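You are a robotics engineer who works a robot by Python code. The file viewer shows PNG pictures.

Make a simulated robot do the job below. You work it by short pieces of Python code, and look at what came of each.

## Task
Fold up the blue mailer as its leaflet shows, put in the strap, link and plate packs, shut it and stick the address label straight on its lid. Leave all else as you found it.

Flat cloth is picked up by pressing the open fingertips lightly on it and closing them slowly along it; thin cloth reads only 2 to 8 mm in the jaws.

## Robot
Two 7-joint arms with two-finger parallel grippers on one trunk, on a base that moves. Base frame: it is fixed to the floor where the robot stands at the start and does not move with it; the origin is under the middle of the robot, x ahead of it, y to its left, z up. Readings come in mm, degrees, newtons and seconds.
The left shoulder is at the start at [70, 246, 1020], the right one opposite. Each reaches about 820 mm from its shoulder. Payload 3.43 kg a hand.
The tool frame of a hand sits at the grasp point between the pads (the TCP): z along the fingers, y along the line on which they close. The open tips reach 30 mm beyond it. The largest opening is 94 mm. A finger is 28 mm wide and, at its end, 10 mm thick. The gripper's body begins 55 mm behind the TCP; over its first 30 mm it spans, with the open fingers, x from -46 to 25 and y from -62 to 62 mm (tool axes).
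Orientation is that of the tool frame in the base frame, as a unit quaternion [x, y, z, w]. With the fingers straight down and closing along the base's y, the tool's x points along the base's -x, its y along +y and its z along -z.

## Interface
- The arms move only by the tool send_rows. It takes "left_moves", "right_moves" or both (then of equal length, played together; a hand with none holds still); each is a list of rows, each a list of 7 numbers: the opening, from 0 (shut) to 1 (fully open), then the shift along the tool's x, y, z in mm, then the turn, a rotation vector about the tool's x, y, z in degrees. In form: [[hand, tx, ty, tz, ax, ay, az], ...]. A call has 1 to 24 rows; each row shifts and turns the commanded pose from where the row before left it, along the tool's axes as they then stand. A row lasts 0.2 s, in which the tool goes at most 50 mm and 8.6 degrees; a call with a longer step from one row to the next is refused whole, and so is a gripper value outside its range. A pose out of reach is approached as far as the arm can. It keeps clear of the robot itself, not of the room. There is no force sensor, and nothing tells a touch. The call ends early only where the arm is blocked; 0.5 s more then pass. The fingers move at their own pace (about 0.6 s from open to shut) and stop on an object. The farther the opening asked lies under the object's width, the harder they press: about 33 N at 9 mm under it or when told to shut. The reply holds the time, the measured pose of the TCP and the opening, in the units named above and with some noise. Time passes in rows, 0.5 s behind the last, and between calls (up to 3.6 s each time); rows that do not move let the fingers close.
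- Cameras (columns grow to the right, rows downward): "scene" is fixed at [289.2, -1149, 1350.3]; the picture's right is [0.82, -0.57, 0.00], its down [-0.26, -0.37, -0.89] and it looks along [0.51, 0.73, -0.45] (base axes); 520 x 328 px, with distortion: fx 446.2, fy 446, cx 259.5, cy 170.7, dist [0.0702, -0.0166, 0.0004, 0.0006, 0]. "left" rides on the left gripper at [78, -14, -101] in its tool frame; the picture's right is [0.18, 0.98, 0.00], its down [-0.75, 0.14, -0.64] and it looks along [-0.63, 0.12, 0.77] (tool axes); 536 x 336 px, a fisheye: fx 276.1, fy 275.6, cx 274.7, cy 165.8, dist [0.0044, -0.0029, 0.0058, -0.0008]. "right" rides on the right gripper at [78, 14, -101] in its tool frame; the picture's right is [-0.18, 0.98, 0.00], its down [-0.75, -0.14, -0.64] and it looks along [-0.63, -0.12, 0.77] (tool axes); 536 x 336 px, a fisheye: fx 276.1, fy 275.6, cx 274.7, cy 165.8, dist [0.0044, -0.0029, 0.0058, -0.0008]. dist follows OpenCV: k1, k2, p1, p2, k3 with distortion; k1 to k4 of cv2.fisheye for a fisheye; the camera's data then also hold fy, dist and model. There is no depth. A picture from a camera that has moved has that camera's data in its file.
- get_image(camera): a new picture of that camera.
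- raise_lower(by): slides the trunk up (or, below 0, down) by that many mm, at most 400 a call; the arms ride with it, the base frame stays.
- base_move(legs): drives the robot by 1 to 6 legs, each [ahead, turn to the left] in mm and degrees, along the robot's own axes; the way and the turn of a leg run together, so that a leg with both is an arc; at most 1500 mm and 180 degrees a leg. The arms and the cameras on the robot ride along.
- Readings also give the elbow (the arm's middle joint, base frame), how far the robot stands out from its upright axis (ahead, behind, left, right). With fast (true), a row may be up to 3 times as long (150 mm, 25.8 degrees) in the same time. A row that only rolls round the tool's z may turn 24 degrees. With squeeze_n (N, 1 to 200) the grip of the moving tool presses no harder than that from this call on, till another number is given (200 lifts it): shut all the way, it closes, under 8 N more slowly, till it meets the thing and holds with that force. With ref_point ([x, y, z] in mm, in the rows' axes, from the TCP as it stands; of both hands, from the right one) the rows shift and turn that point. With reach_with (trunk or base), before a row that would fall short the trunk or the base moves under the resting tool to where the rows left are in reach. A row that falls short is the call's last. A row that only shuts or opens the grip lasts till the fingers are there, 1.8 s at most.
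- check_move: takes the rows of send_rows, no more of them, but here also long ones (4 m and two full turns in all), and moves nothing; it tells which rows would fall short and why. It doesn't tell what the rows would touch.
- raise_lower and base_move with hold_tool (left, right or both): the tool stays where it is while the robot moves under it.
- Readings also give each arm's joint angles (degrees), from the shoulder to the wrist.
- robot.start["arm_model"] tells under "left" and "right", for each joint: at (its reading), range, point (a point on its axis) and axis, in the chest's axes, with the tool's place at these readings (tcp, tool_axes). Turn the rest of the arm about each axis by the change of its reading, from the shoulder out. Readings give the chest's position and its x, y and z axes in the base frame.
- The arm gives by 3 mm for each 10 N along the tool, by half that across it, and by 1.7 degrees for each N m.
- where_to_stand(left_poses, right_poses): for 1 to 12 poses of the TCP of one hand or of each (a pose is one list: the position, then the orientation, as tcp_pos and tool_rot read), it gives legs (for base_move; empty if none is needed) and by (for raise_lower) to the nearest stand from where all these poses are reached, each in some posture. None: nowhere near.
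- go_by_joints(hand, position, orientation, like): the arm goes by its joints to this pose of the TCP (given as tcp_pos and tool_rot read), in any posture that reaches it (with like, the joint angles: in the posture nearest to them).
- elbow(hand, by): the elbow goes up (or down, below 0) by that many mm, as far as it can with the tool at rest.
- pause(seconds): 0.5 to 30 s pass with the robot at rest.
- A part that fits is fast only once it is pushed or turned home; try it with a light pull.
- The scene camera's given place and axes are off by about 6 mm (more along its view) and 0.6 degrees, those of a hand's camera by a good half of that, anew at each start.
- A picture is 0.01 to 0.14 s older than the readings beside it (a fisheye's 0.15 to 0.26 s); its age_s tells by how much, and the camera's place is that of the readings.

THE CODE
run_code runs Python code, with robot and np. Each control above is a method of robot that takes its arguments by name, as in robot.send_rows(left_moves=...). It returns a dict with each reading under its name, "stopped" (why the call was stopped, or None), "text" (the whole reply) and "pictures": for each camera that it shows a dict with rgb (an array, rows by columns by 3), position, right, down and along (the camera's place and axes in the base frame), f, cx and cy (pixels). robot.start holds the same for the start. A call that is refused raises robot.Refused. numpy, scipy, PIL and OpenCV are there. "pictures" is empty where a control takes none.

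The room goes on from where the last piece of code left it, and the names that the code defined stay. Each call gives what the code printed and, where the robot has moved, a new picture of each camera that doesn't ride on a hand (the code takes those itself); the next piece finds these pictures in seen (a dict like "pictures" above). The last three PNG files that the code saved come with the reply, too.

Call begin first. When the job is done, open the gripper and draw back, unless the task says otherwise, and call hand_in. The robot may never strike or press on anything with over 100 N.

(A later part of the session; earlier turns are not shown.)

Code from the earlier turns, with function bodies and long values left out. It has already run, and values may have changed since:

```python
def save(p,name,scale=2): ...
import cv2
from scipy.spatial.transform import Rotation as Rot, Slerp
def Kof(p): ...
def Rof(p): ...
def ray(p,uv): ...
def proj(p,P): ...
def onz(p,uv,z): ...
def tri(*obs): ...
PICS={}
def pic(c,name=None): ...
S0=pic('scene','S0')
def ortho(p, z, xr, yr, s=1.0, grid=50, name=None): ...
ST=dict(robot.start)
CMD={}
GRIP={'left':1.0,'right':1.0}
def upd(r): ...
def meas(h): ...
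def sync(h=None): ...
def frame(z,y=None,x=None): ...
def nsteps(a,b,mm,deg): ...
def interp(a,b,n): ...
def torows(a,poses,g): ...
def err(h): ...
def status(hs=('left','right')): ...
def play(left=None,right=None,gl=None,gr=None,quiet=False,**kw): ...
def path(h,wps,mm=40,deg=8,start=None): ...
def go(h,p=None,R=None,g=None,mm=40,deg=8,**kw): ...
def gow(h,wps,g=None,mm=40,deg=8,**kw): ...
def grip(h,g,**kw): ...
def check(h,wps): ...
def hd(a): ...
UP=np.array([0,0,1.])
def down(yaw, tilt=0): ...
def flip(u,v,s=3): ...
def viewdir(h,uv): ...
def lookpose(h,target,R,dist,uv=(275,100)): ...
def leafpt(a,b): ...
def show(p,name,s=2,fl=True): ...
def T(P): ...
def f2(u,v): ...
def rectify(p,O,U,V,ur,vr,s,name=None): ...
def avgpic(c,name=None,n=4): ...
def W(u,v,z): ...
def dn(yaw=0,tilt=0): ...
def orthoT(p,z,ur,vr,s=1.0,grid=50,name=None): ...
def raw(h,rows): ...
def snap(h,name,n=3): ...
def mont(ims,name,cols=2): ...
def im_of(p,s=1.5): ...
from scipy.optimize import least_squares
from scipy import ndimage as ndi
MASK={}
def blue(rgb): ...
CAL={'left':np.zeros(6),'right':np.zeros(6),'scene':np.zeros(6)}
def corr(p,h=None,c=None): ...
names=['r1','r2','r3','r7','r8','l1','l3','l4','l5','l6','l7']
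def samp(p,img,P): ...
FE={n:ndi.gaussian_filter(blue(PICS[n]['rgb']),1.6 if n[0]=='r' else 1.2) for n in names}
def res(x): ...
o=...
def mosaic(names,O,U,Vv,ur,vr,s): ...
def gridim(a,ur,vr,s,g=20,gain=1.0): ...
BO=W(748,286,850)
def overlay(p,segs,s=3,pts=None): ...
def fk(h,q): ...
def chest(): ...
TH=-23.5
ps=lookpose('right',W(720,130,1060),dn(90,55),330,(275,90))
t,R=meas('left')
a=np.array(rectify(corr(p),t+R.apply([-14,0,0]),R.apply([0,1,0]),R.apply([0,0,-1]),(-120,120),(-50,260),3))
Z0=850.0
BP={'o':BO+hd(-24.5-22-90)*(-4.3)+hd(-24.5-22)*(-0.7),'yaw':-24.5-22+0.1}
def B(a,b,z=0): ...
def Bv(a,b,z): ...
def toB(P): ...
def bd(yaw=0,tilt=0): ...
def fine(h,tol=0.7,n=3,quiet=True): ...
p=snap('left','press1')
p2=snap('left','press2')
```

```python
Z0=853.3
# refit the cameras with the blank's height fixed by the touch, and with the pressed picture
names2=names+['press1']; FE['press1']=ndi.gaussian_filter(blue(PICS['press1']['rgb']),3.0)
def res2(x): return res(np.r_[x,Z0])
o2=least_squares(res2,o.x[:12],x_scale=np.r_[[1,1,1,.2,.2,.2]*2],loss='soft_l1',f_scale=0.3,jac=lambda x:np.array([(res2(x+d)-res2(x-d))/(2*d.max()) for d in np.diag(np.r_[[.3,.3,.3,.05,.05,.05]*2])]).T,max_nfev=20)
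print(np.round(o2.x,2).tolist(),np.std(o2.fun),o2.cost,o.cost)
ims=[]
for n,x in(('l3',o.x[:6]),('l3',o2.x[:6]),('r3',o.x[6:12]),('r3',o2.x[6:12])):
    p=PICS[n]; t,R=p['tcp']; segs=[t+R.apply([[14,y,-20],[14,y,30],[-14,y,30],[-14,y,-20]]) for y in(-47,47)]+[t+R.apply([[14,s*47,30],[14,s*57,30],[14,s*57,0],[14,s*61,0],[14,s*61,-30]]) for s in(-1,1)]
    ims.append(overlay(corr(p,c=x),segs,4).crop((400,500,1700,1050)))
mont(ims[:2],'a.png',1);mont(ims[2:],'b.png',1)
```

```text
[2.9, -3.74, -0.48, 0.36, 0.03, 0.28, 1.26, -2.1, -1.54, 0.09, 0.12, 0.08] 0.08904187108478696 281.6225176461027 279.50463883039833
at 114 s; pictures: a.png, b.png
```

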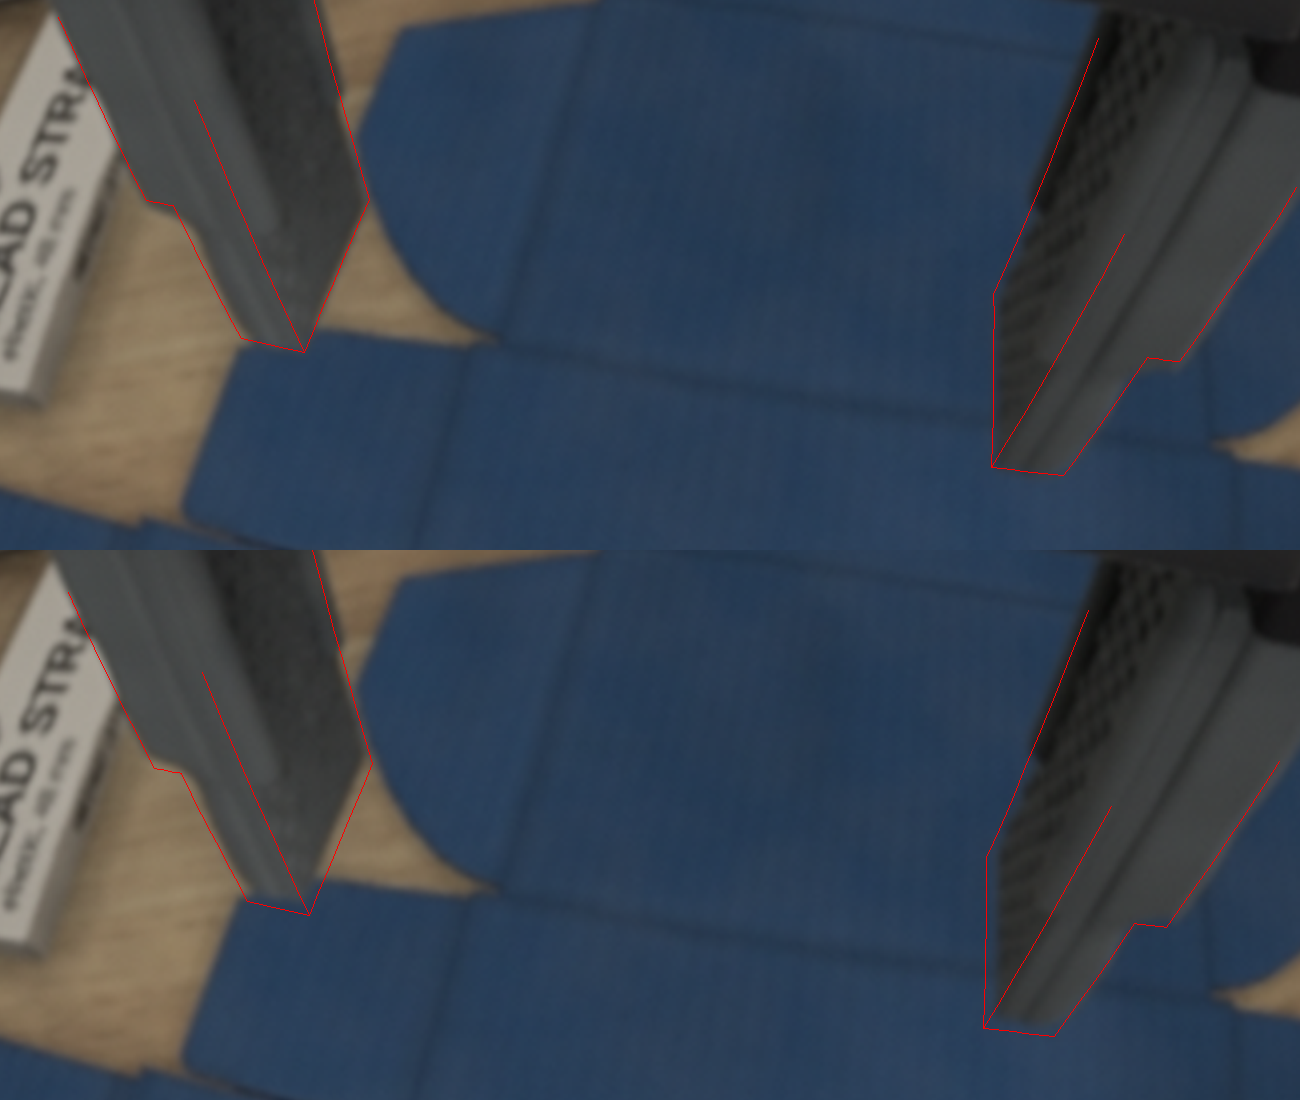

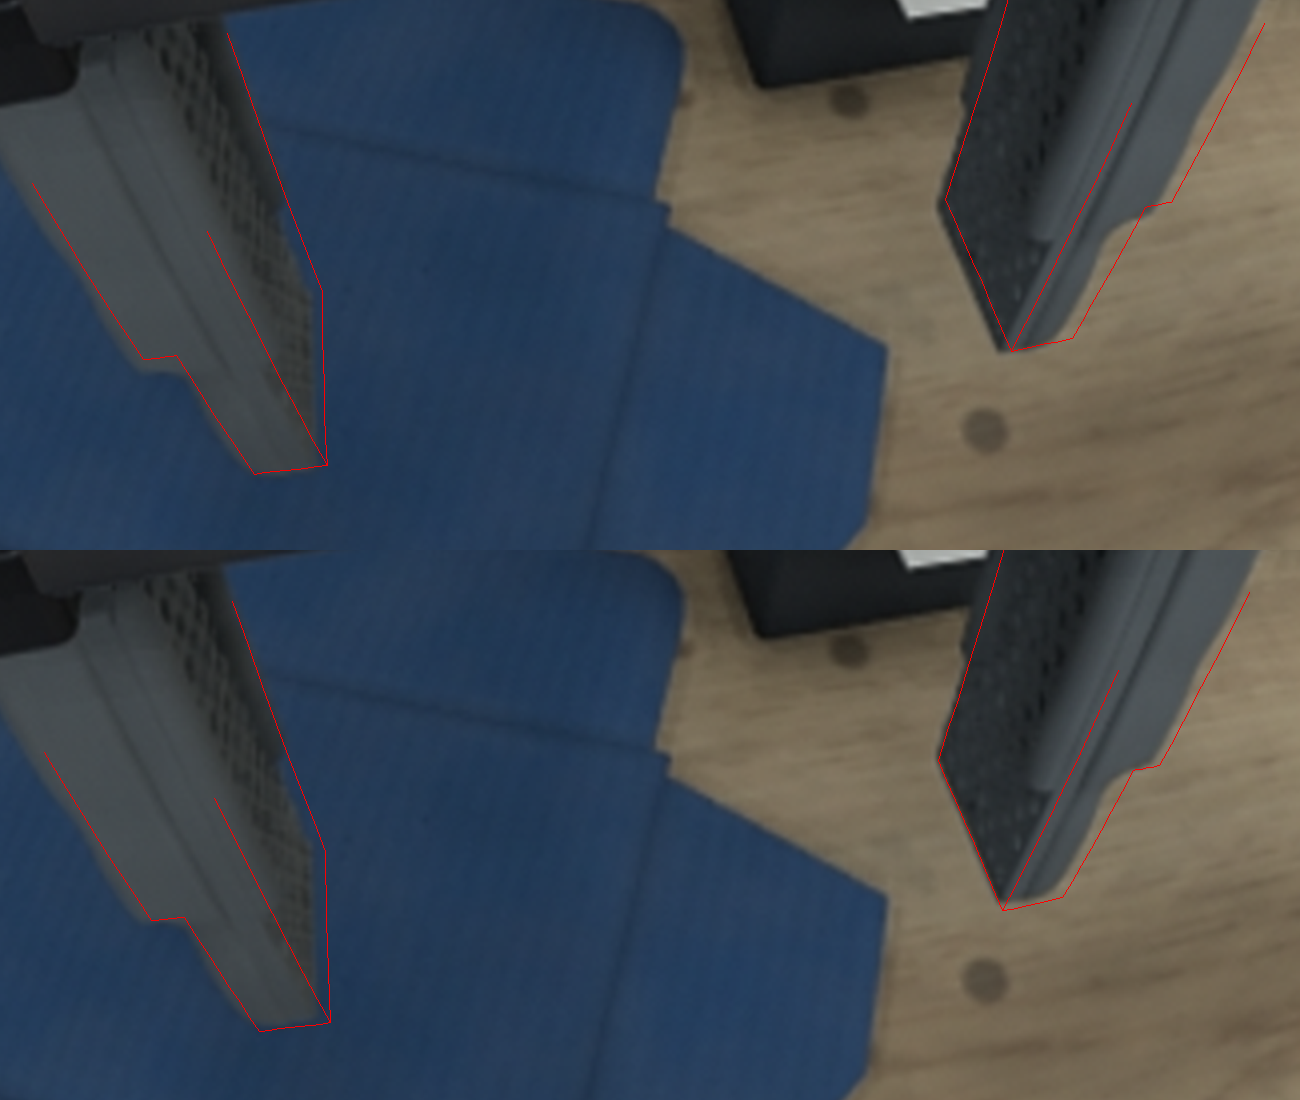

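```python
CAL['left']=o2.x[0:6].copy();CAL['right']=o2.x[6:12].copy()
# panels: name -> (parent, hinge point, hinge axis (fold up = positive), polygon)
PAN={}
def addp(n,par,pt,ax,poly): PAN[n]=(par,np.array(list(pt)+[0.]),np.array(list(ax)+[0.]),np.c_[np.array(poly,float),np.zeros(len(poly))])
addp('base',None,(0,0),(1,0),[(-119.3,-76.2),(119.3,-76.2),(119.3,76.2),(-119.3,76.2)])
addp('F','base',(0,-76.2),(-1,0),[(-117.3,-76.2),(117.3,-76.2),(117.3,-154.3),(11,-154.3),(8,-147),(0,-144),(-8,-147),(-11,-154.3),(-117.3,-154.3)])
addp('K','base',(0,76.2),(1,0),[(-117.3,76.2),(117.3,76.2),(117.3,155.2),(-117.3,155.2)])
addp('lid','K',(0,155.2),(1,0),[(-109.5,155.2),(109.5,155.2),(109.5,304.2),(-109.5,304.2)])
addp('tuck','lid',(0,304.2),(1,0),[(-104.3,304.2),(104.3,304.2),(104.3,356),(98.5,370),(84,376),(-84,376),(-98.5,370),(-104.3,356)])
for s,n in((1,'r'),(-1,'l')):
    M=lambda L:[(s*a,b) for a,b in L]
    addp('Fe'+n,'F',(s*117.3,0),(0,-s),M([(117.3,-79.5),(186,-79.5),(189.3,-83),(189.3,-136),(165,-149),(117.3,-152.5)]))
    addp('Ke'+n,'K',(s*117.3,0),(0,-s),M([(117.3,79.5),(186,79.5),(189.3,83),(189.3,136),(165,150),(117.3,153.5)]))
    addp('W'+n,'lid',(s*109.5,0),(0,-s),M([(109.5,158),(122,161),(135,168),(152,184),(168,204),(179,223),(179,273),(109.5,297.5)]))
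    addp('S'+n,'base',(s*119.3,0),(0,-s),M([(119.3,-77.5),(200.7,-77.5),(200.7,77.5),(119.3,77.5)]))
    addp('P'+n,'S'+n,(s*200.7,0),(0,-s),M([(200.7,-73.5),(207.5,-73.5),(207.5,73.5),(200.7,73.5)]))
    addp('I'+n,'P'+n,(s*207.5,0),(0,-s),M([(207.5,-73.5),(283,-70.5),(283,70.5),(207.5,73.5)]))
ANG={n:0. for n in PAN}
def xf(n,P,ang=None):
    ang=ang or ANG; P=np.array(P,float)
    if P.shape[-1]==2: P=np.concatenate([P,np.zeros(P.shape[:-1]+(1,))],-1)
    while PAN[n][0] is not None:
        par,pt,ax,_=PAN[n]; P=Rot.from_rotvec(ax*np.radians(ang[n])).apply(P-pt)+pt; n=par
    return P
def Bw(P,bp=None):
    bp=bp or BP; P=np.array(P,float)
    return np.r_[bp['o'][:2],Z0]+P[...,0:1]*hd(bp['yaw']-90)+P[...,1:2]*hd(bp['yaw'])+P[...,2:3]*UP
SLOTS=[[(s*112,t*25),(s*117,t*25),(s*117,t*56),(s*112,t*56),(s*112,t*25)] for s in(1,-1) for t in(1,-1)]
def segs(ang=None,bp=None,only=None):
    out=[Bw(xf(n,np.r_[PAN[n][3],PAN[n][3][:1]],ang),bp) for n in (only or PAN)]
    return out+[Bw(xf('base',s),bp) for s in SLOTS]
def ov(p,s=2,ang=None,gain=1.3,only=None):
    q=corr(p); q['rgb']=(p['rgb'].astype(float)*gain).clip(0,255).astype(np.uint8); return overlay(q,segs(ang,only=only),s)
from matplotlib.path import Path as MPath
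```

```text
Traceback (most recent call last):
  File "code32", line 35, in <module>
    from matplotlib.path import Path as MPath
ModuleNotFoundError: No module named 'matplotlib'
at 114 s; pictures: none, as the robot has not moved
```

```python
def render(p,ang=None,bp=None,ss=2,slots=True):
    H,Wd=p['rgb'].shape[:2]; m=np.zeros((H*ss,Wd*ss),np.uint8)
    def poly(P):
        P=np.r_[P,P[:1]]; Q=np.concatenate([np.linspace(P[i],P[i+1],max(2,int(np.linalg.norm(P[i+1]-P[i])/15)),endpoint=False) for i in range(len(P)-1)])
        return np.round(((proj(p,Q)+.5)*ss-.5).clip(-5000,5000)*16).astype(np.int32)
    cv2.fillPoly(m,[poly(Bw(PAN['base'][3],bp))],255,cv2.LINE_AA,4)
    if slots:
        for s in SLOTS: cv2.fillPoly(m,[poly(Bw(xf('base',s[:4]),bp))],0,cv2.LINE_AA,4)
    for n in PAN:
        if n!='base': cv2.fillPoly(m,[poly(Bw(xf(n,PAN[n][3],ang),bp))],255,cv2.LINE_AA,4)
    return cv2.resize(m,(Wd,H),interpolation=cv2.INTER_AREA).astype(np.float32)/255
def vmask(p):
    if 'mask' in p: return p['mask']
    if p['model']=='fisheye': return MASK[p['hand']]
    return np.ones(p['rgb'].shape[:2],bool)
def bluemask(p):
    a=p['rgb'].astype(np.float32); t=a.sum(-1)+15
    return np.clip(((a[...,2]-a[...,0])/t-0.0)/0.14,0,1)*np.clip(((a[...,1]-a[...,0])/t-0.0)/0.04,0,1)
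def fit(ps,free=(),pose=True,sig=(8,3,1.2),verbose=True,apply=True):
    qs=[corr(p) for p in ps]; obs=[bluemask(p) for p in ps]; ms=[vmask(p).astype(np.float32) for p in ps]
    x=np.r_[BP['o'][:2],BP['yaw'],[ANG[n] for n in free]]; idx=np.arange(0 if pose else 3,len(x)); st=np.r_[.7,.7,.2,[.7]*len(free)]
    def un(x):
        a=dict(ANG); a.update(zip(free,x[3:])); return a,{'o':np.r_[x[:2],Z0],'yaw':x[2]}
    for sg in sig:
        def r(x):
            a,bp=un(x); k=max(1,int(sg/1.5)); return np.concatenate([cv2.GaussianBlur((render(q,a,bp)-o_)*m,(0,0),sg)[::k,::k].ravel() for q,o_,m in zip(qs,obs,ms)])
        for it in range(7):
            r0=r(x); J=np.array([(r(x+np.eye(len(x))[i]*st[i]*max(1,sg/2))-r(x-np.eye(len(x))[i]*st[i]*max(1,sg/2)))/(2*max(1,sg/2)) for i in idx]).T
            w=1/(1+(r0/0.5)**2); A=(J*w[:,None]).T@J; d=-np.linalg.solve(A+1e-4*np.eye(len(idx)),(J*w[:,None]).T@r0); d=np.clip(d,-25,25)
            x[idx]+=d*st[idx]
            if np.abs(d).max()<0.2: break
    a,bp=un(x)
    if apply: BP.update(bp); ANG.update(a)
    if verbose: print('box at',T(bp['o']),'yaw',round(bp['yaw']-TH,2),{n:round(a[n],1) for n in free},'rms',round(float(np.sqrt(np.mean(r0**2))),4))
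    return x
fit([PICS[n] for n in('r1','r7','r3','l1','l3','l6')],sig=(3,1.2)); BP0=dict(BP)
BP['o']=BP['o']+W(-25,0,0)
go('left',CMD['left'][0]+UP*130)
p=snap('left','x'); fit([p,PICS['press2']]); mont([ov(p),ov(PICS['press2'])],'a.png',1)
```

```text
box at [748.  289.1 853.3] yaw -23.01 {} rms 0.0473
left pos [ 769.8  -42.1 1014.2] err [-0.  -1.1  3.9] 0.1 w 94.0 q [ 108   58   78  101  -44 -112   55]
box at [732.  290.7 853.3] yaw -23.03 {} rms 0.0264
at 116 s; pictures: scene, a.png
```

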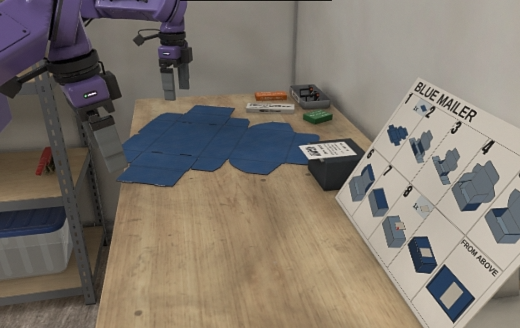

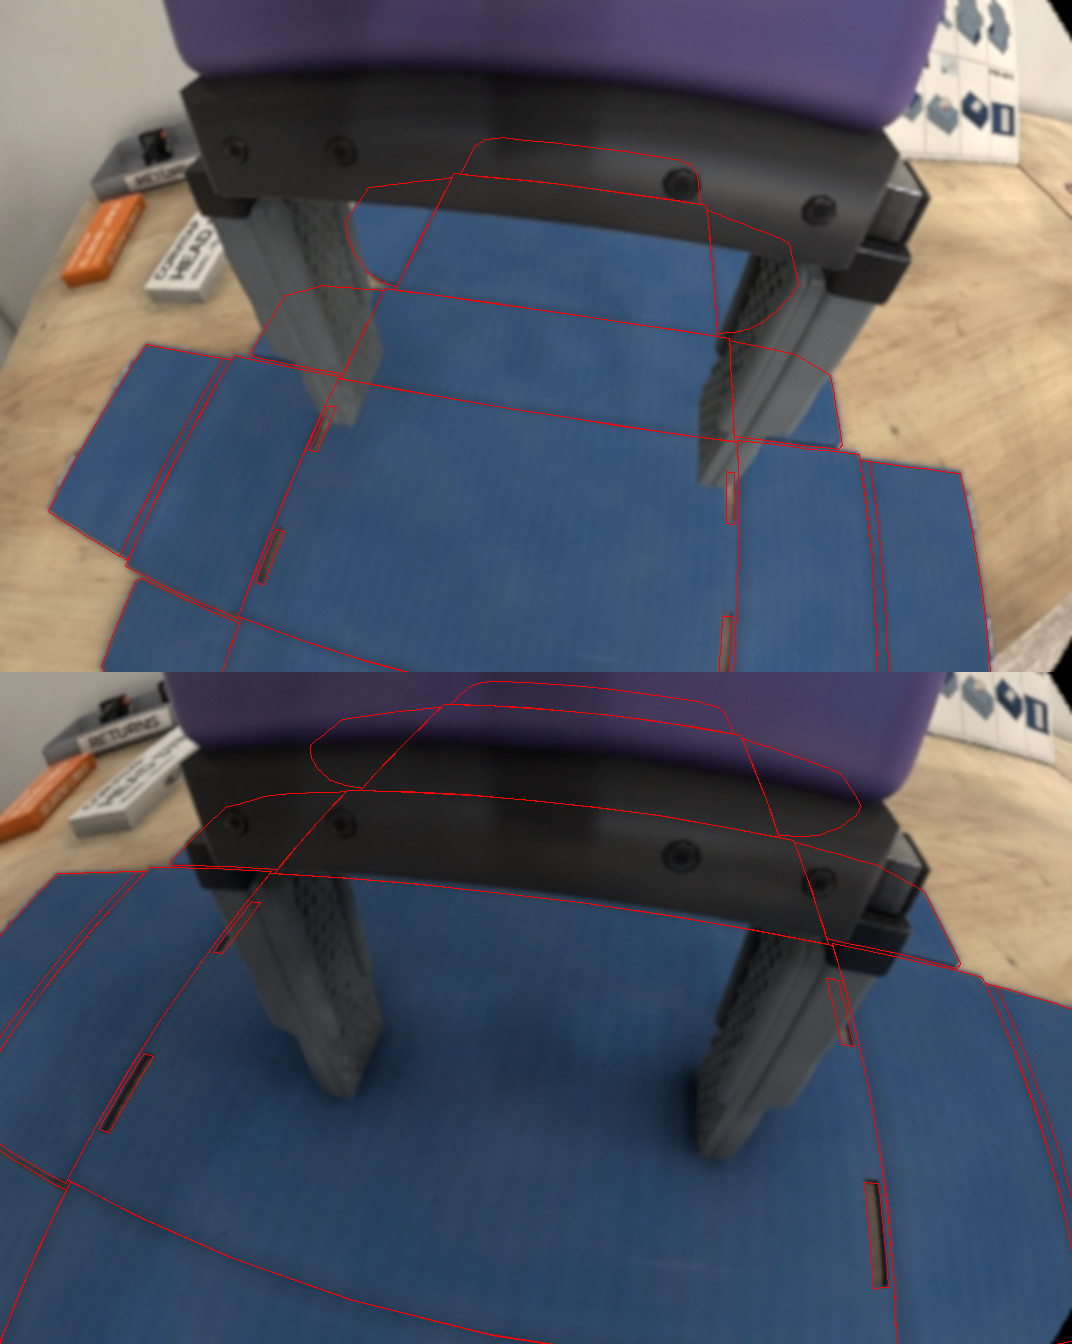

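```python
sync('left')
go('left',B(0,20,50),bd()); print(toB(meas('left')[0]))
for z in (40,35,32,29,26,26): 
    go('left',B(0,20,z),mm=5,quiet=True); print(z,toB(meas('left')[0]),err('left'))
go('left',B(0,20,40),mm=5,quiet=True); print(40,toB(meas('left')[0]),err('left'))
```

```text
left pos [799.8 -54.2 901.9] err [-0.6 -0.7 -1.4] 0.3 w 94.0 q [ 95  53  76  93 -58 -96  45]
[ 0.9 20.1 48.6]
40 [-1.1 20.5 37.5] (array([ 1.1,  0.3, -2.5]), 0.3)
35 [-0.4 20.3 31.4] (array([ 0.5,  0. , -3.6]), 0.3)
32 [-0.9 18.1 30.4] (array([-0.7,  1.9, -1.6]), 0.3)
29 [-0.9 18.  30.4] (array([-0.8,  2. ,  1.4]), 0.4)
26 [-0.9 17.8 30.3] (array([-0.9,  2.1,  4.3]), 0.4)
26 [-0.9 17.8 30.3] (array([-0.9,  2.1,  4.3]), 0.4)
40 [-1.4 19.1 37.8] (array([ 0.4,  1.6, -2.2]), 0.3)
at 122 s; pictures: scene
```

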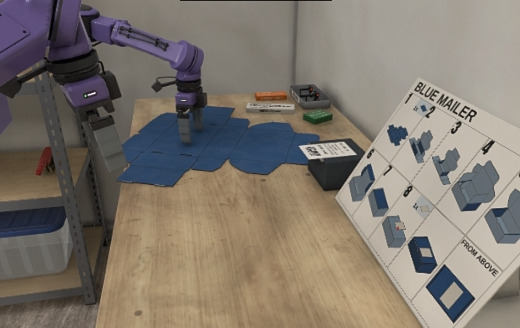

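```python
CMD['left']=(CMD['left'][0]-UP*2.3,CMD['left'][1])
go('left',B(0,20,25),mm=5)
go('left',CMD['left'][0]+W(-40,0,0),mm=8)
BP['o']=BP['o']+W(-30,0,0); p=snap('left','x'); fit([p]); ov(p).save('a.png')
```

```text
left pos [802.7 -51.7 882.7] err [2.3 1.8 4.4] 0.3 w 94.0 q [ 94  53  75  92 -60 -94  44]
left pos [764.4 -38.9 883. ] err [ 0.7 -1.3  4.7] 0.4 w 93.7 q [ 96  59  73 103 -62 -93  48]
box at [709.5 291.9 853.3] yaw -22.51 {} rms 0.0493
at 125 s; pictures: scene, a.png
```

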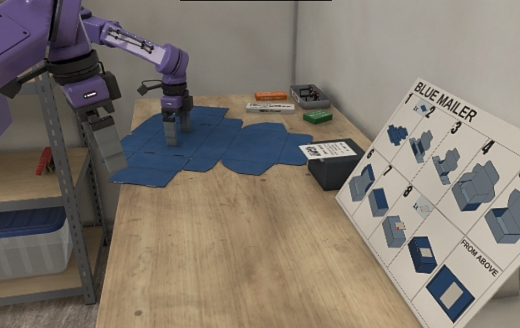

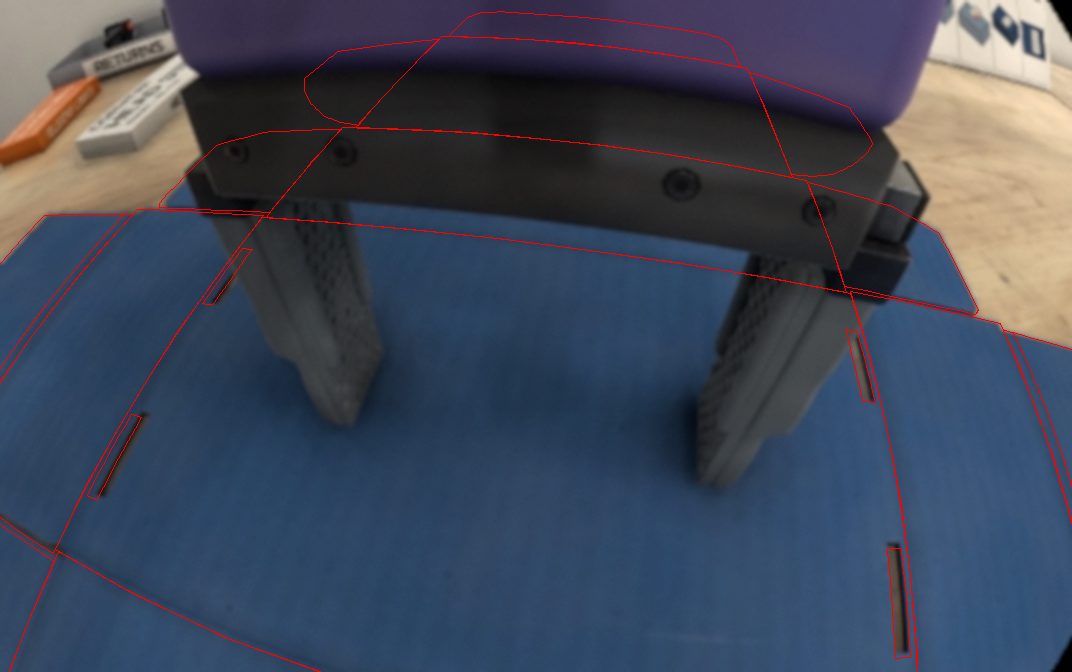

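```python
go('left',CMD['left'][0]+UP*140)
p=snap('left','x'); fit([p,])
ob=bluemask(S0); mS=np.zeros(ob.shape,np.float32); mS[95:195,105:335]=1; mS[138:195,295:]=0
flat={n:0. for n in PAN}
def rs(c): return np.r_[cv2.GaussianBlur((render(corr(S0,'scene',c),flat,BP0)-ob)*mS,(0,0),1.5).ravel(),c[:3]/6*0.3,c[3:]/0.6*0.3]
oS=least_squares(rs,np.zeros(6),jac=lambda x:np.array([(rs(x+d)-rs(x-d))/(2*d.max()) for d in np.diag([2,2,4,.1,.1,.2])]).T,max_nfev=15); print(oS.x.round(2).tolist())
CAL['scene']=oS.x.copy()
def sov(s=5,box=(90,30,400,240),p=None):
    p=p or avgpic('scene',n=3); im=ov(p,s); return im.crop(tuple(int(v*s) for v in box))
sov().save('a.png')
```

```text
left pos [ 763.5  -38.2 1017.5] err [-0.2 -0.6 -0.8] 0.3 w 94.2 q [ 110   60   78  103  -43 -113   56]
box at [711.  290.2 853.3] yaw -22.89 {} rms 0.0413
[-6.83, 7.22, -14.19, -0.16, 0.12, 0.32]
at 127 s; pictures: scene, a.png
```

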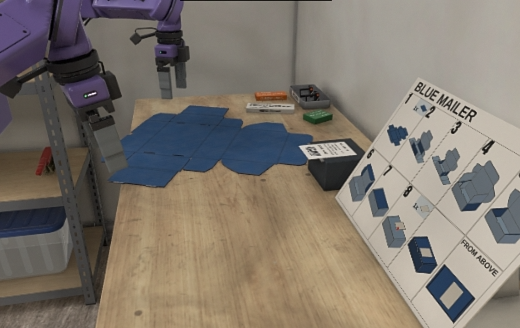

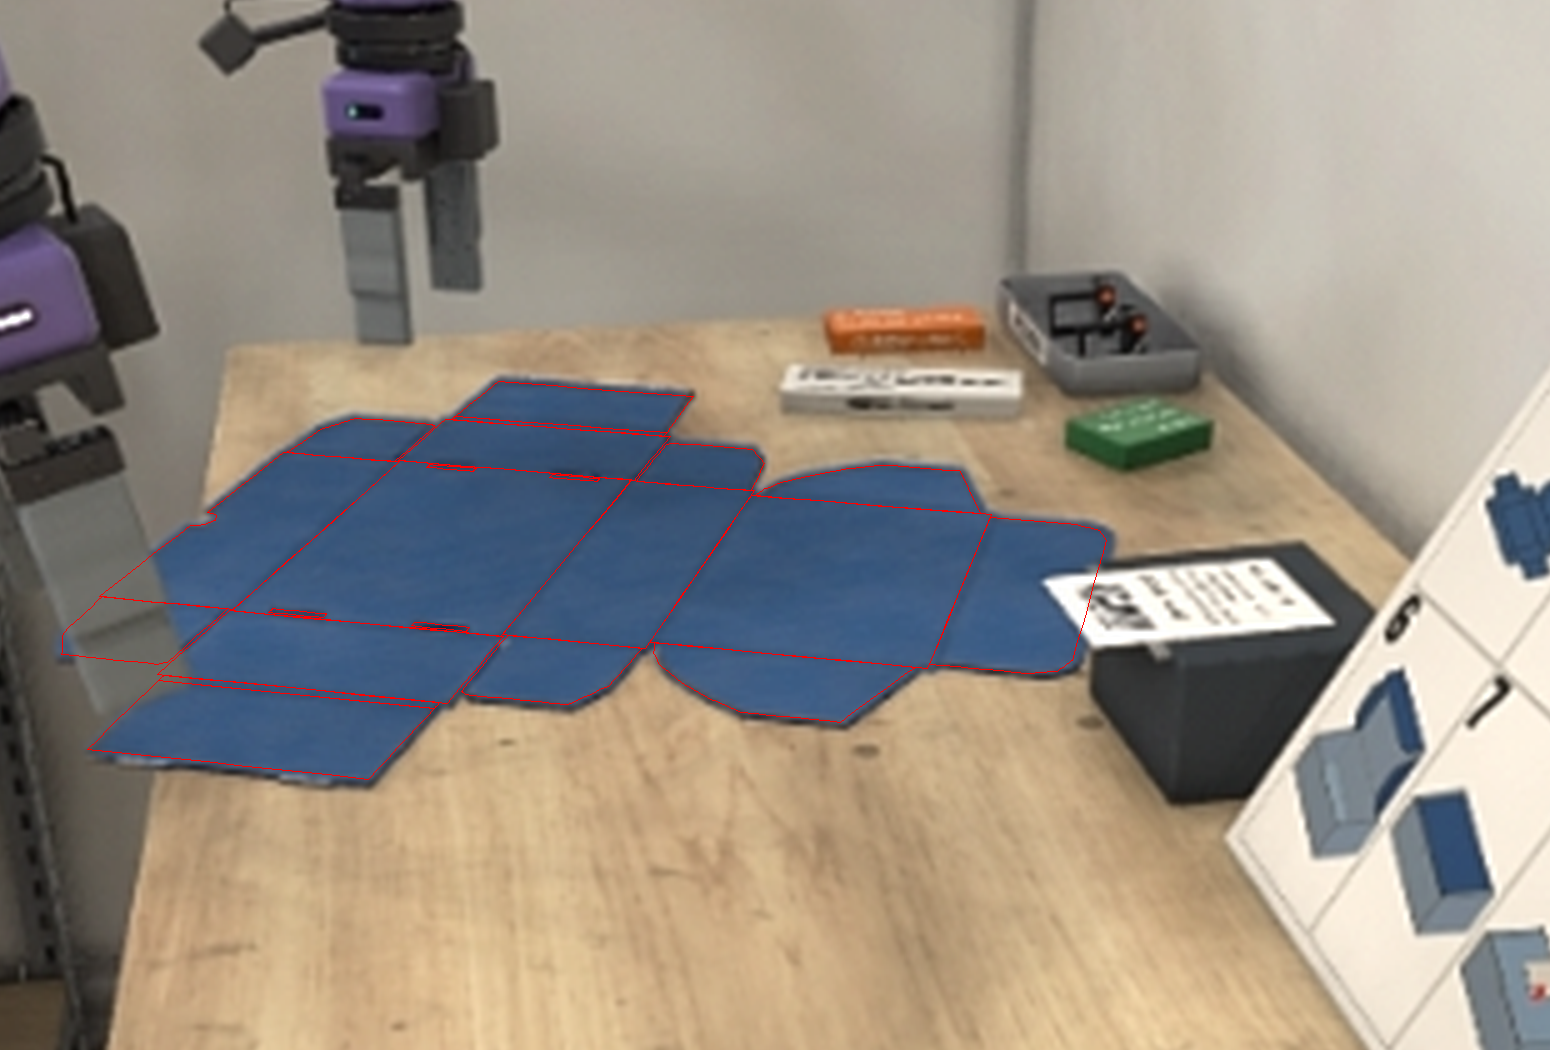

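```python
def learn(h,k=0.6):
    p,R=meas(h); c,Rc=CMD[h]; CMD[h]=(c+(p-c)*k,Rc*Rot.from_rotvec((Rc.inv()*R).as_rotvec()*k))
def sfit(free=(),pose=True,excl=(),**kw):
    p=avgpic('scene',n=3); m=np.ones(p['rgb'].shape[:2],bool); m[:,335:]=0; m[138:195,295:]=0; m[:, :95]=0
    for x0,y0,x1,y1 in excl: m[y0:y1,x0:x1]=0
    p['mask']=m; fit([p],free,pose,sig=(4,2,1),**kw); return p
go('right',W(600,-330,1130),dn(20,10))
go('left',B(-208,99,60),bd(),g=0); learn('left')
go('left',B(-208,99,33),mm=8); learn('left')
go('left',B(-208,99,26.5),mm=4); print(toB(meas('left')[0]))
tgt=B(-208+60,99-22,26.5)
go('left',tgt,mm=6); print(toB(meas('left')[0]))
BP['o']=BP['o']+Bv(50,-15,0); p=sfit(); sov(p=p).save('a.png'); show(pic('left'),'b.png')
```

```text
right pos [ 418.4 -545.9 1130.6] err [-0.2 -4.   0.6] 0.3 w 94.1 q [ 112   83  100  123  -23 -134   74]
left pos [977.8  36.5 916.9] err [-8.4 -4.5  3.6] 0.1 w 0.0 q [  88   24   85   13  -51 -105   -1]
left pos [977.9  39.3 901.2] err [-8.3 -1.7 14.9] 0.4 w 0.0 q [  86   23   84   11  -52 -103   -3]
left pos [976.7  40.1 895.9] err [-9.5 -0.9 16.1] 0.1 w 0.0 q [  86   24   84   12  -52 -102   -3]
[-200.5   93.1   42.6]
left pos [916.   15.7 895. ] err [-11.5   0.1  15.2] 0.2 w 0.0 q [ 92  46  78  60 -54 -98  20]
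[-139.7   68.9   41.7]
box at [711.  288.9 853.3] yaw -22.49 {} rms 0.0328
at 134 s; pictures: scene, a.png, b.png
```

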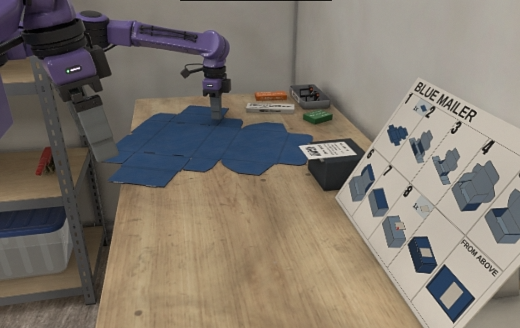

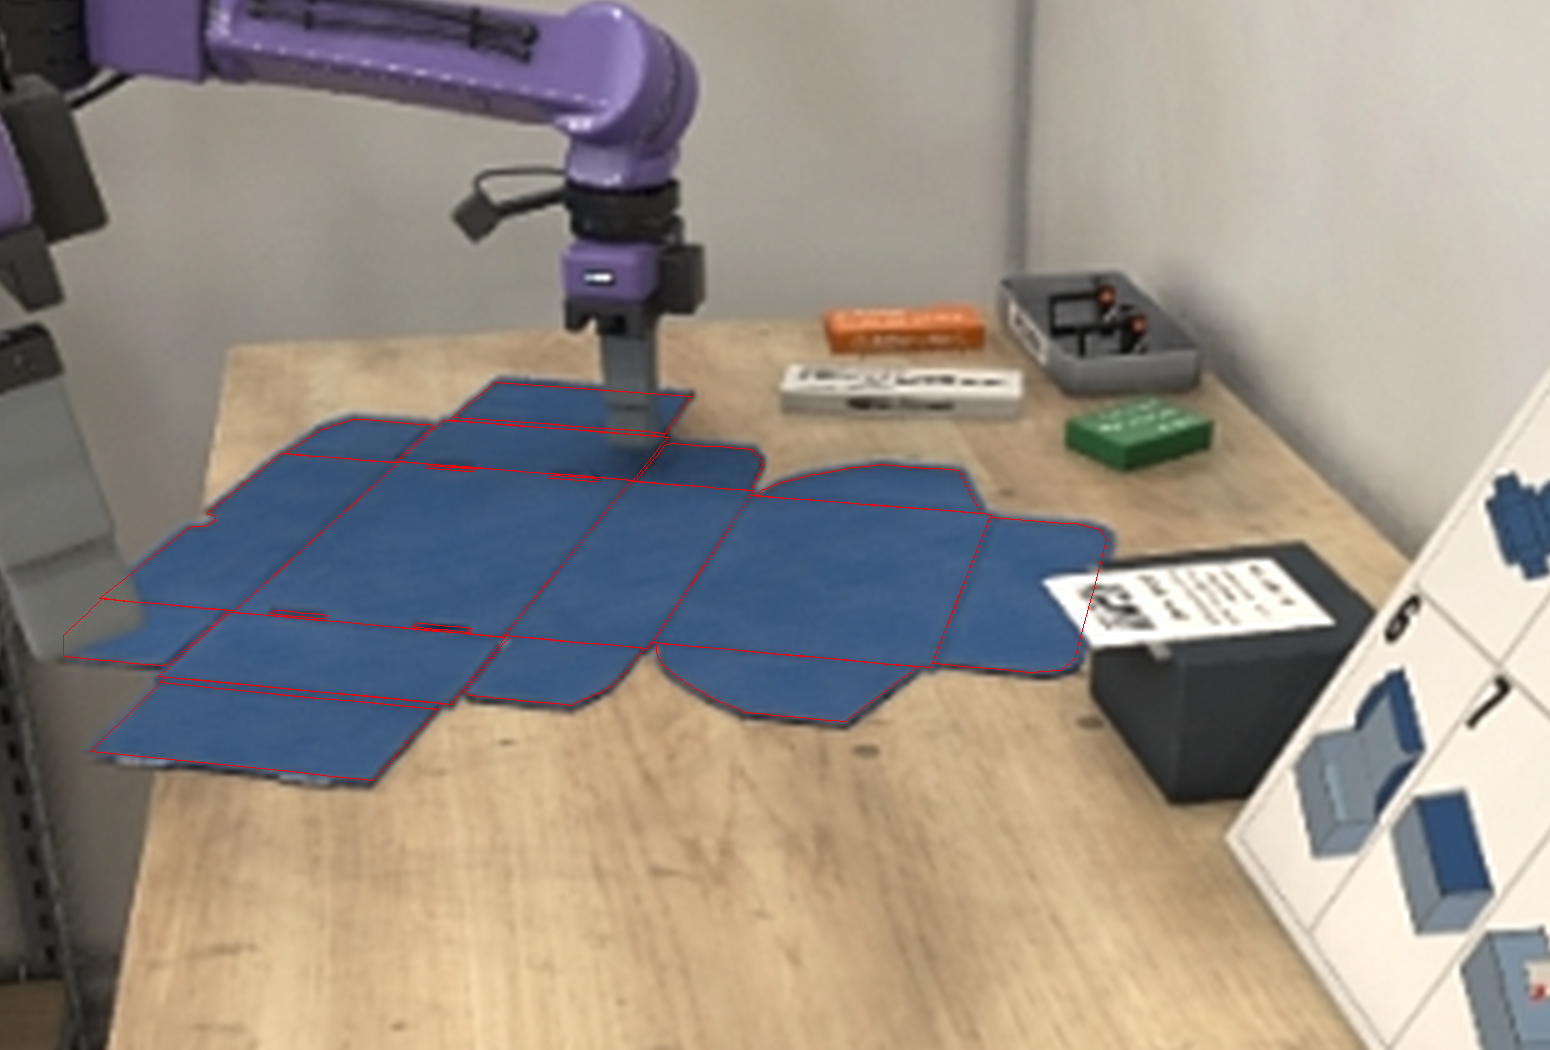

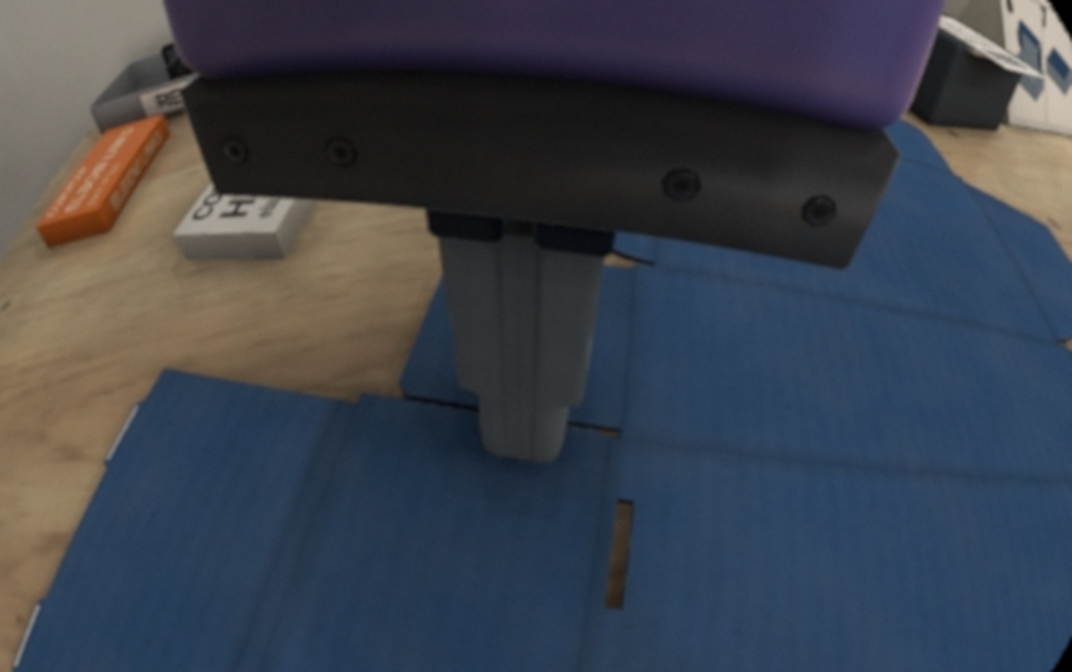

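```python
class Halt(Exception): pass
def play(left=None,right=None,gl=None,gr=None,quiet=False,maxerr=9,**kw):
    P={'left':left,'right':right}; G={'left':gl,'right':gr}
    hs=[h for h in P if P[h] is not None]; n=max(len(P[h]) for h in hs)
    for h in hs:
        P[h]=list(P[h])+[P[h][-1]]*(n-len(P[h]))
        g=GRIP[h] if G[h] is None else G[h]
        G[h]=list(g)+[g[-1]]*(n-len(g)) if hasattr(g,'__len__') else [g]*n
    if n>24:
        ix=np.unique(np.linspace(0,n-1,24).round().astype(int))
        t=robot.check_move(**{h+'_moves':torows(CMD[h],[P[h][i] for i in ix],GRIP[h]) for h in hs})['text']
        if not t.startswith('every'): raise Halt('whole path: '+t)
    for s in range(0,n,24):
        args={h+'_moves':torows(CMD[h],P[h][s:s+24],G[h][s:s+24]) for h in hs}
        t=robot.check_move(**args)['text']
        if not t.startswith('every'): raise Halt(t)
        r=robot.send_rows(**args,**kw); upd(r)
        for h in hs: CMD[h]=P[h][s:s+24][-1]; GRIP[h]=G[h][s:s+24][-1]
        extra=[l for l in r['text'].split('\n') if l.split(':')[0] not in robot.start]
        if extra: print('TEXT',extra)
        if r['stopped'] or any(np.linalg.norm(err(h)[0])>maxerr or err(h)[1]>4 for h in hs):
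            print('STOPPED',r['stopped']); status(hs); raise Halt('stopped or far off')
    if not quiet: status(hs)
    return True
def status(hs=('left','right')):
    for h in hs:
        e=meas(h)[0]-CMD[h][0]
        print(h,'T',T(meas(h)[0]),'B',toB(meas(h)[0]),'errT',T(e),err(h)[1],'w',ST[h+'_grip_width'],'q',np.round(ST[h+'_joint angles']).astype(int),'elb',T(ST[h+'_elbow']).astype(int))
def base(legs):
    r=robot.base_move(legs=legs); upd(r); sync(); print(r['stopped'],'robot',T(np.r_[ST['robot x, y, heading'][:2],0])[:2],round(ST['robot x, y, heading'][2]-TH,1))
sync('left')
go('left',meas('left')[0]+W(-80,0,60))
base([[90,0]])
go('left',B(-208,99,60),bd(),g=0); learn('left')
go('left',B(-208,99,33),mm=8); learn('left')
go('left',B(-208,99,26),mm=4)
```

```text
TEXT ["left joints allow a turn about the tool's z of: [210.0, -140.0]"]
left T [749.4 392.2 951.9] B [-110.3   -2.1   98.6] errT [ 2.4 -0.6 -3.1] 0.3 w 0.0 q [ 104   63   74   88  -51 -104   33] elb [ 429  495 1163]
None robot [305.3  -1.2] -0.3
TEXT ["left joints allow a turn about the tool's z of: [190.0, -160.0]"]
left T [877.8 444.9 912.2] B [-206.3   98.1   58.9] errT [-1.4 -1.2 -1.1] 0.3 w 0.0 q [ 97  57  73  69 -53 -97  18] elb [ 549  474 1151]
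TEXT ["left joints allow a turn about the tool's z of: [190.0, -160.0]"]
left T [879.9 445.3 886. ] B [-207.4   99.9   32.7] errT [ 0.6 -0.9 -0.3] 0.1 w 0.0 q [ 94  56  72  68 -54 -93  16] elb [ 551  469 1141]
TEXT ["left joints allow a turn about the tool's z of: [190.0, -160.0]"]
left T [880.9 447.9 880. ] B [-210.2   99.8   26.7] errT [1.6 1.8 0.7] 0.1 w 0.0 q [ 94  56  72  67 -55 -92  15] elb [ 554  472 1140]
at 140 s; pictures: scene
```

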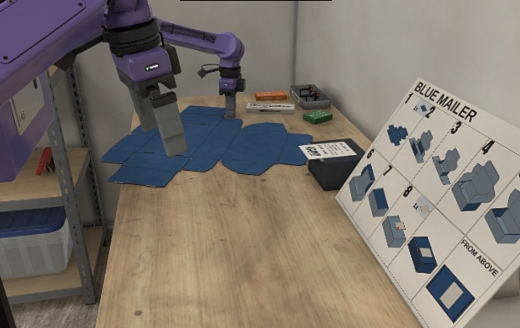

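```python
_play=play
import builtins
def print(*a,**k):
    if a and isinstance(a[0],str) and a[0]=='TEXT':
        x=[l for l in a[1] if 'joints allow' not in l and l.strip()]
        if x: builtins.print('TEXT',x)
    else: builtins.print(*a,**k)
go('left',B(-208,99,23.5),mm=4)
go('left',B(-208+60,99-22,24.5),mm=6)
BP['o']=BP['o']+Bv(50,-15,0); show(pic('left'),'b.png')
go('right',W(560,-330,1200),dn(20,10))
p=sfit(); sov(p=p).save('a.png')
```

```text
left T [880.8 447.9 880. ] B [-210.2   99.7   26.7] errT [1.5 1.7 3.2] 0.2 w 0.0 q [ 94  56  72  67 -55 -92  15] elb [ 554  472 1140]
left T [840.3 400.3 881.2] B [-151.1   79.5   27.9] errT [3.5 2.  3.4] 0.6 w 0.0 q [ 97  62  70  86 -59 -91  27] elb [ 525  487 1147]
Traceback (most recent call last):
  File "code39", line 12, in <module>
    go('right',W(560,-330,1200),dn(20,10))
    ~~^^^^^^^^^^^^^^^^^^^^^^^^^^^^^^^^^^^^
  File "code4", line 58, in go
    return play(**{h:path(h,[(p,R)],mm,deg),'g'+h[0]:g},**kw)
  File "code38", line 17, in play
    if not t.startswith('every'): raise Halt(t)
                                  ^^^^^^^^^^^^^
Halt: right hand would fall short: row 4 (row 4: joint 6 at its end (1 is at the shoulder); short by 21.0 mm and 0.0 degrees; the last pose is in reach with the trunk moved by -50.0 mm; with reach_with the robot looks for a place from which the rows are in reach)
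at 143 s; pictures: scene, b.png
```

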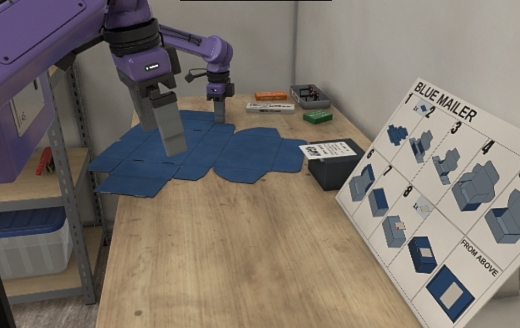

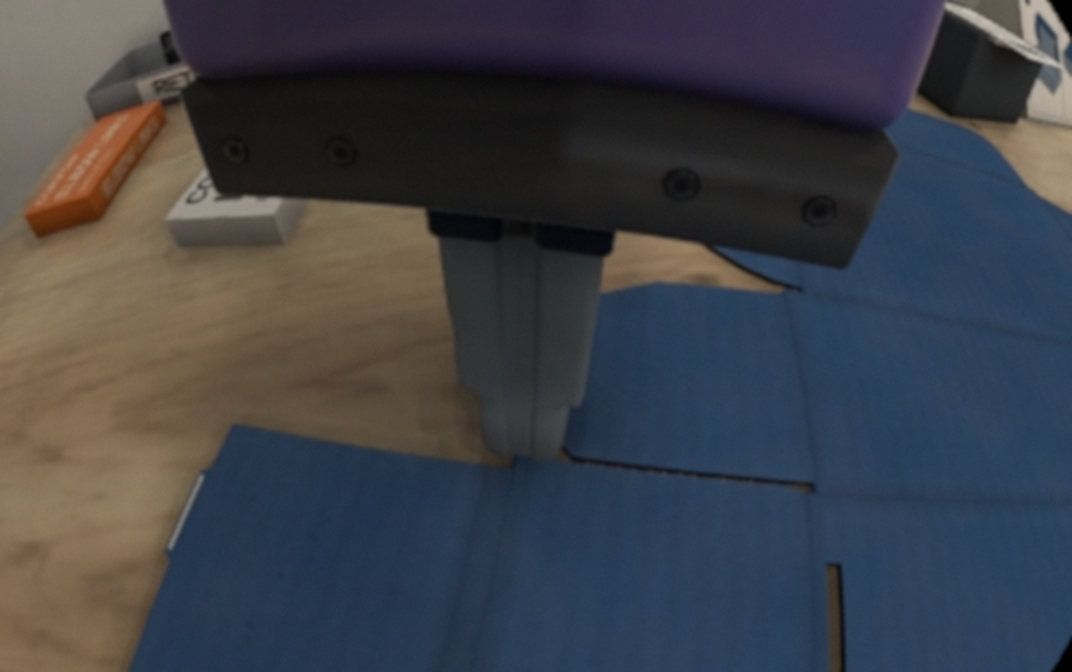

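```python
go('right',W(660,-120,1080),dn(75,5))
def gmask(p):
    # mask out the other gripper
    return vmask(p)
p=snap('right','x'); fit([p]); ov(p).save('a.png'); status(['left'])
```

```text
right T [ 661.9 -107.7 1082.5] B [337.  114.6 229.2] errT [-0.1  0.7  2.5] 0.4 w 94.1 q [ 111   49   95  126  -28 -115   43] elb [ 575 -444 1211]
box at [684.1 245.1 853.3] yaw -21.64 {} rms 0.0958
left T [839.2 398.7 879.3] B [-198.4   91.    26. ] errT [2.4 0.4 1.5] 0.5 w 0.0 q [ 98  62  69  86 -58 -91  27] elb [ 522  493 1145]
at 146 s; pictures: scene, a.png
```

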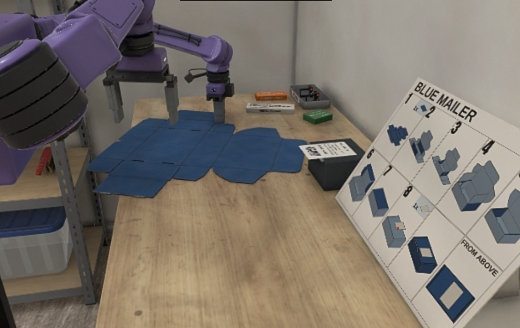

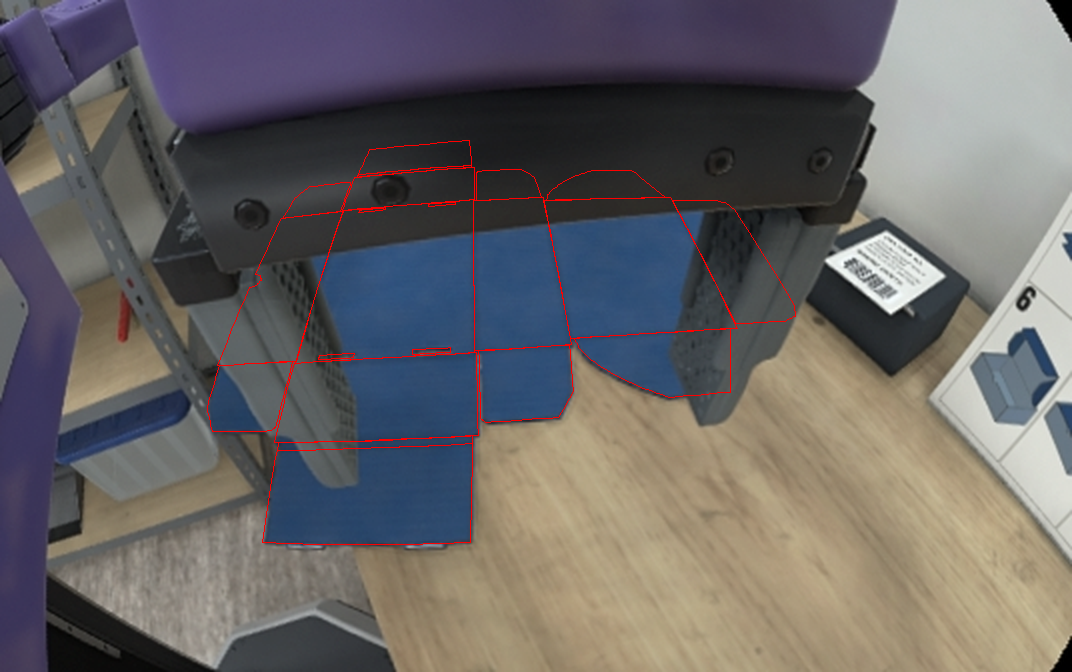

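```python
ZT=24.8
c=toB(CMD['left'][0])
gow('left',[(B(c[0]-6,c[1]+8,40),None),(B(-262,98,40),bd(5))],mm=15)
go('left',B(-262,98,ZT),mm=5)
o_=dict(BP)
gow('left',[(B(-262,85,ZT),bd(5)),(B(-258,40,ZT),bd(8)),(B(-245,-12,ZT),bd(15))],mm=7)
BP['o']=B(15,-27); BP['yaw']+=14
p=snap('right','x'); fit([p]); ov(p).save('a.png'); status(['left'])
```

```text
left T [867.9 456.6 892.5] B [-262.7   97.4   39.2] errT [-0.3  0.9 -0.8] 0.4 w 0.0 q [ 98  59  68  71 -53 -93  22] elb [ 539  481 1149]
left T [869.8 455.6 879.7] B [-262.5   99.5   26.4] errT [ 1.6 -0.1  1.6] 0.4 w 0.0 q [ 97  58  68  70 -54 -91  20] elb [ 542  480 1141]
left T [761.1 477.7 881. ] B [-244.9   -9.9   27.7] errT [ 1.9 -0.8  2.9] 0.3 w 0.0 q [102  82  67  97 -62 -94  36] elb [ 435  528 1138]
box at [644.4 233.2 853.3] yaw -7.98 {} rms 0.0965
left T [761.7 479.3 880.5] B [-258.6   86.5   27.2] errT [2.5 0.7 2.4] 0.2 w 0.0 q [102  82  67  97 -62 -94  36] elb [ 435  528 1138]
at 153 s; pictures: scene, a.png
```

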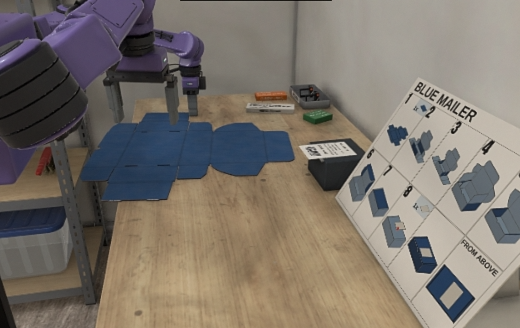

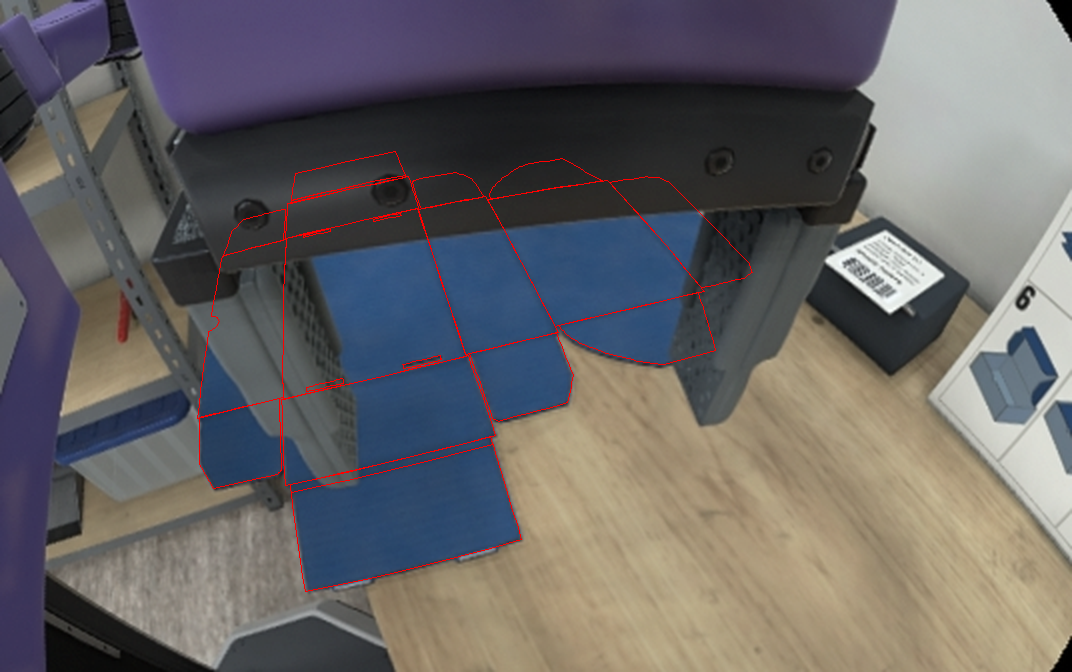

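```python
c=toB(CMD['left'][0])
go('left',B(c[0],c[1]+6,42),mm=15)
gow('left',[(B(-302,0,42),bd(0))],mm=25)
go('left',B(-302,0,ZT),mm=5)
p0=CMD['left'][0].copy()
go('left',p0+W(-4,-85,0),mm=8)
BP['o']=BP['o']+W(-3,-76,0)
p=snap('right','x'); fit([p]); status(['left']); show(pic('left'),'b.png')
```

```text
left T [765.7 478.4 893.4] B [-258.1   90.6   40.1] errT [ 0.5  0.5 -1.9] 0.1 w 0.0 q [103  81  68  96 -60 -96  37] elb [ 438  526 1140]
left T [680.7 531.7 895.6] B [-300.7   -0.2   42.3] errT [-0.4 -1.3  0.3] 0.4 w 0.0 q [ 106  100   67  106  -64 -100   30] elb [ 349  532 1125]
left T [681.1 532.4 880.3] B [-301.4    0.    27. ] errT [-0.1 -0.6  2.2] 0.3 w 0.0 q [105  99  65 105 -66 -97  28] elb [ 348  532 1121]
left T [680.2 450.2 881.2] B [-219.8    9.2   27.9] errT [1.6 2.3 3.1] 0.2 w 0.0 q [104  97  65 117 -67 -97  43] elb [ 362  534 1125]
box at [648.1 159.5 853.3] yaw -5.75 {} rms 0.0965
left T [680.3 449.9 881.2] B [-292.1    8.    27.9] errT [1.7 2.  3.1] 0.1 w 0.0 q [104  97  65 117 -67 -97  43] elb [ 362  534 1125]
at 160 s; pictures: scene, b.png
```

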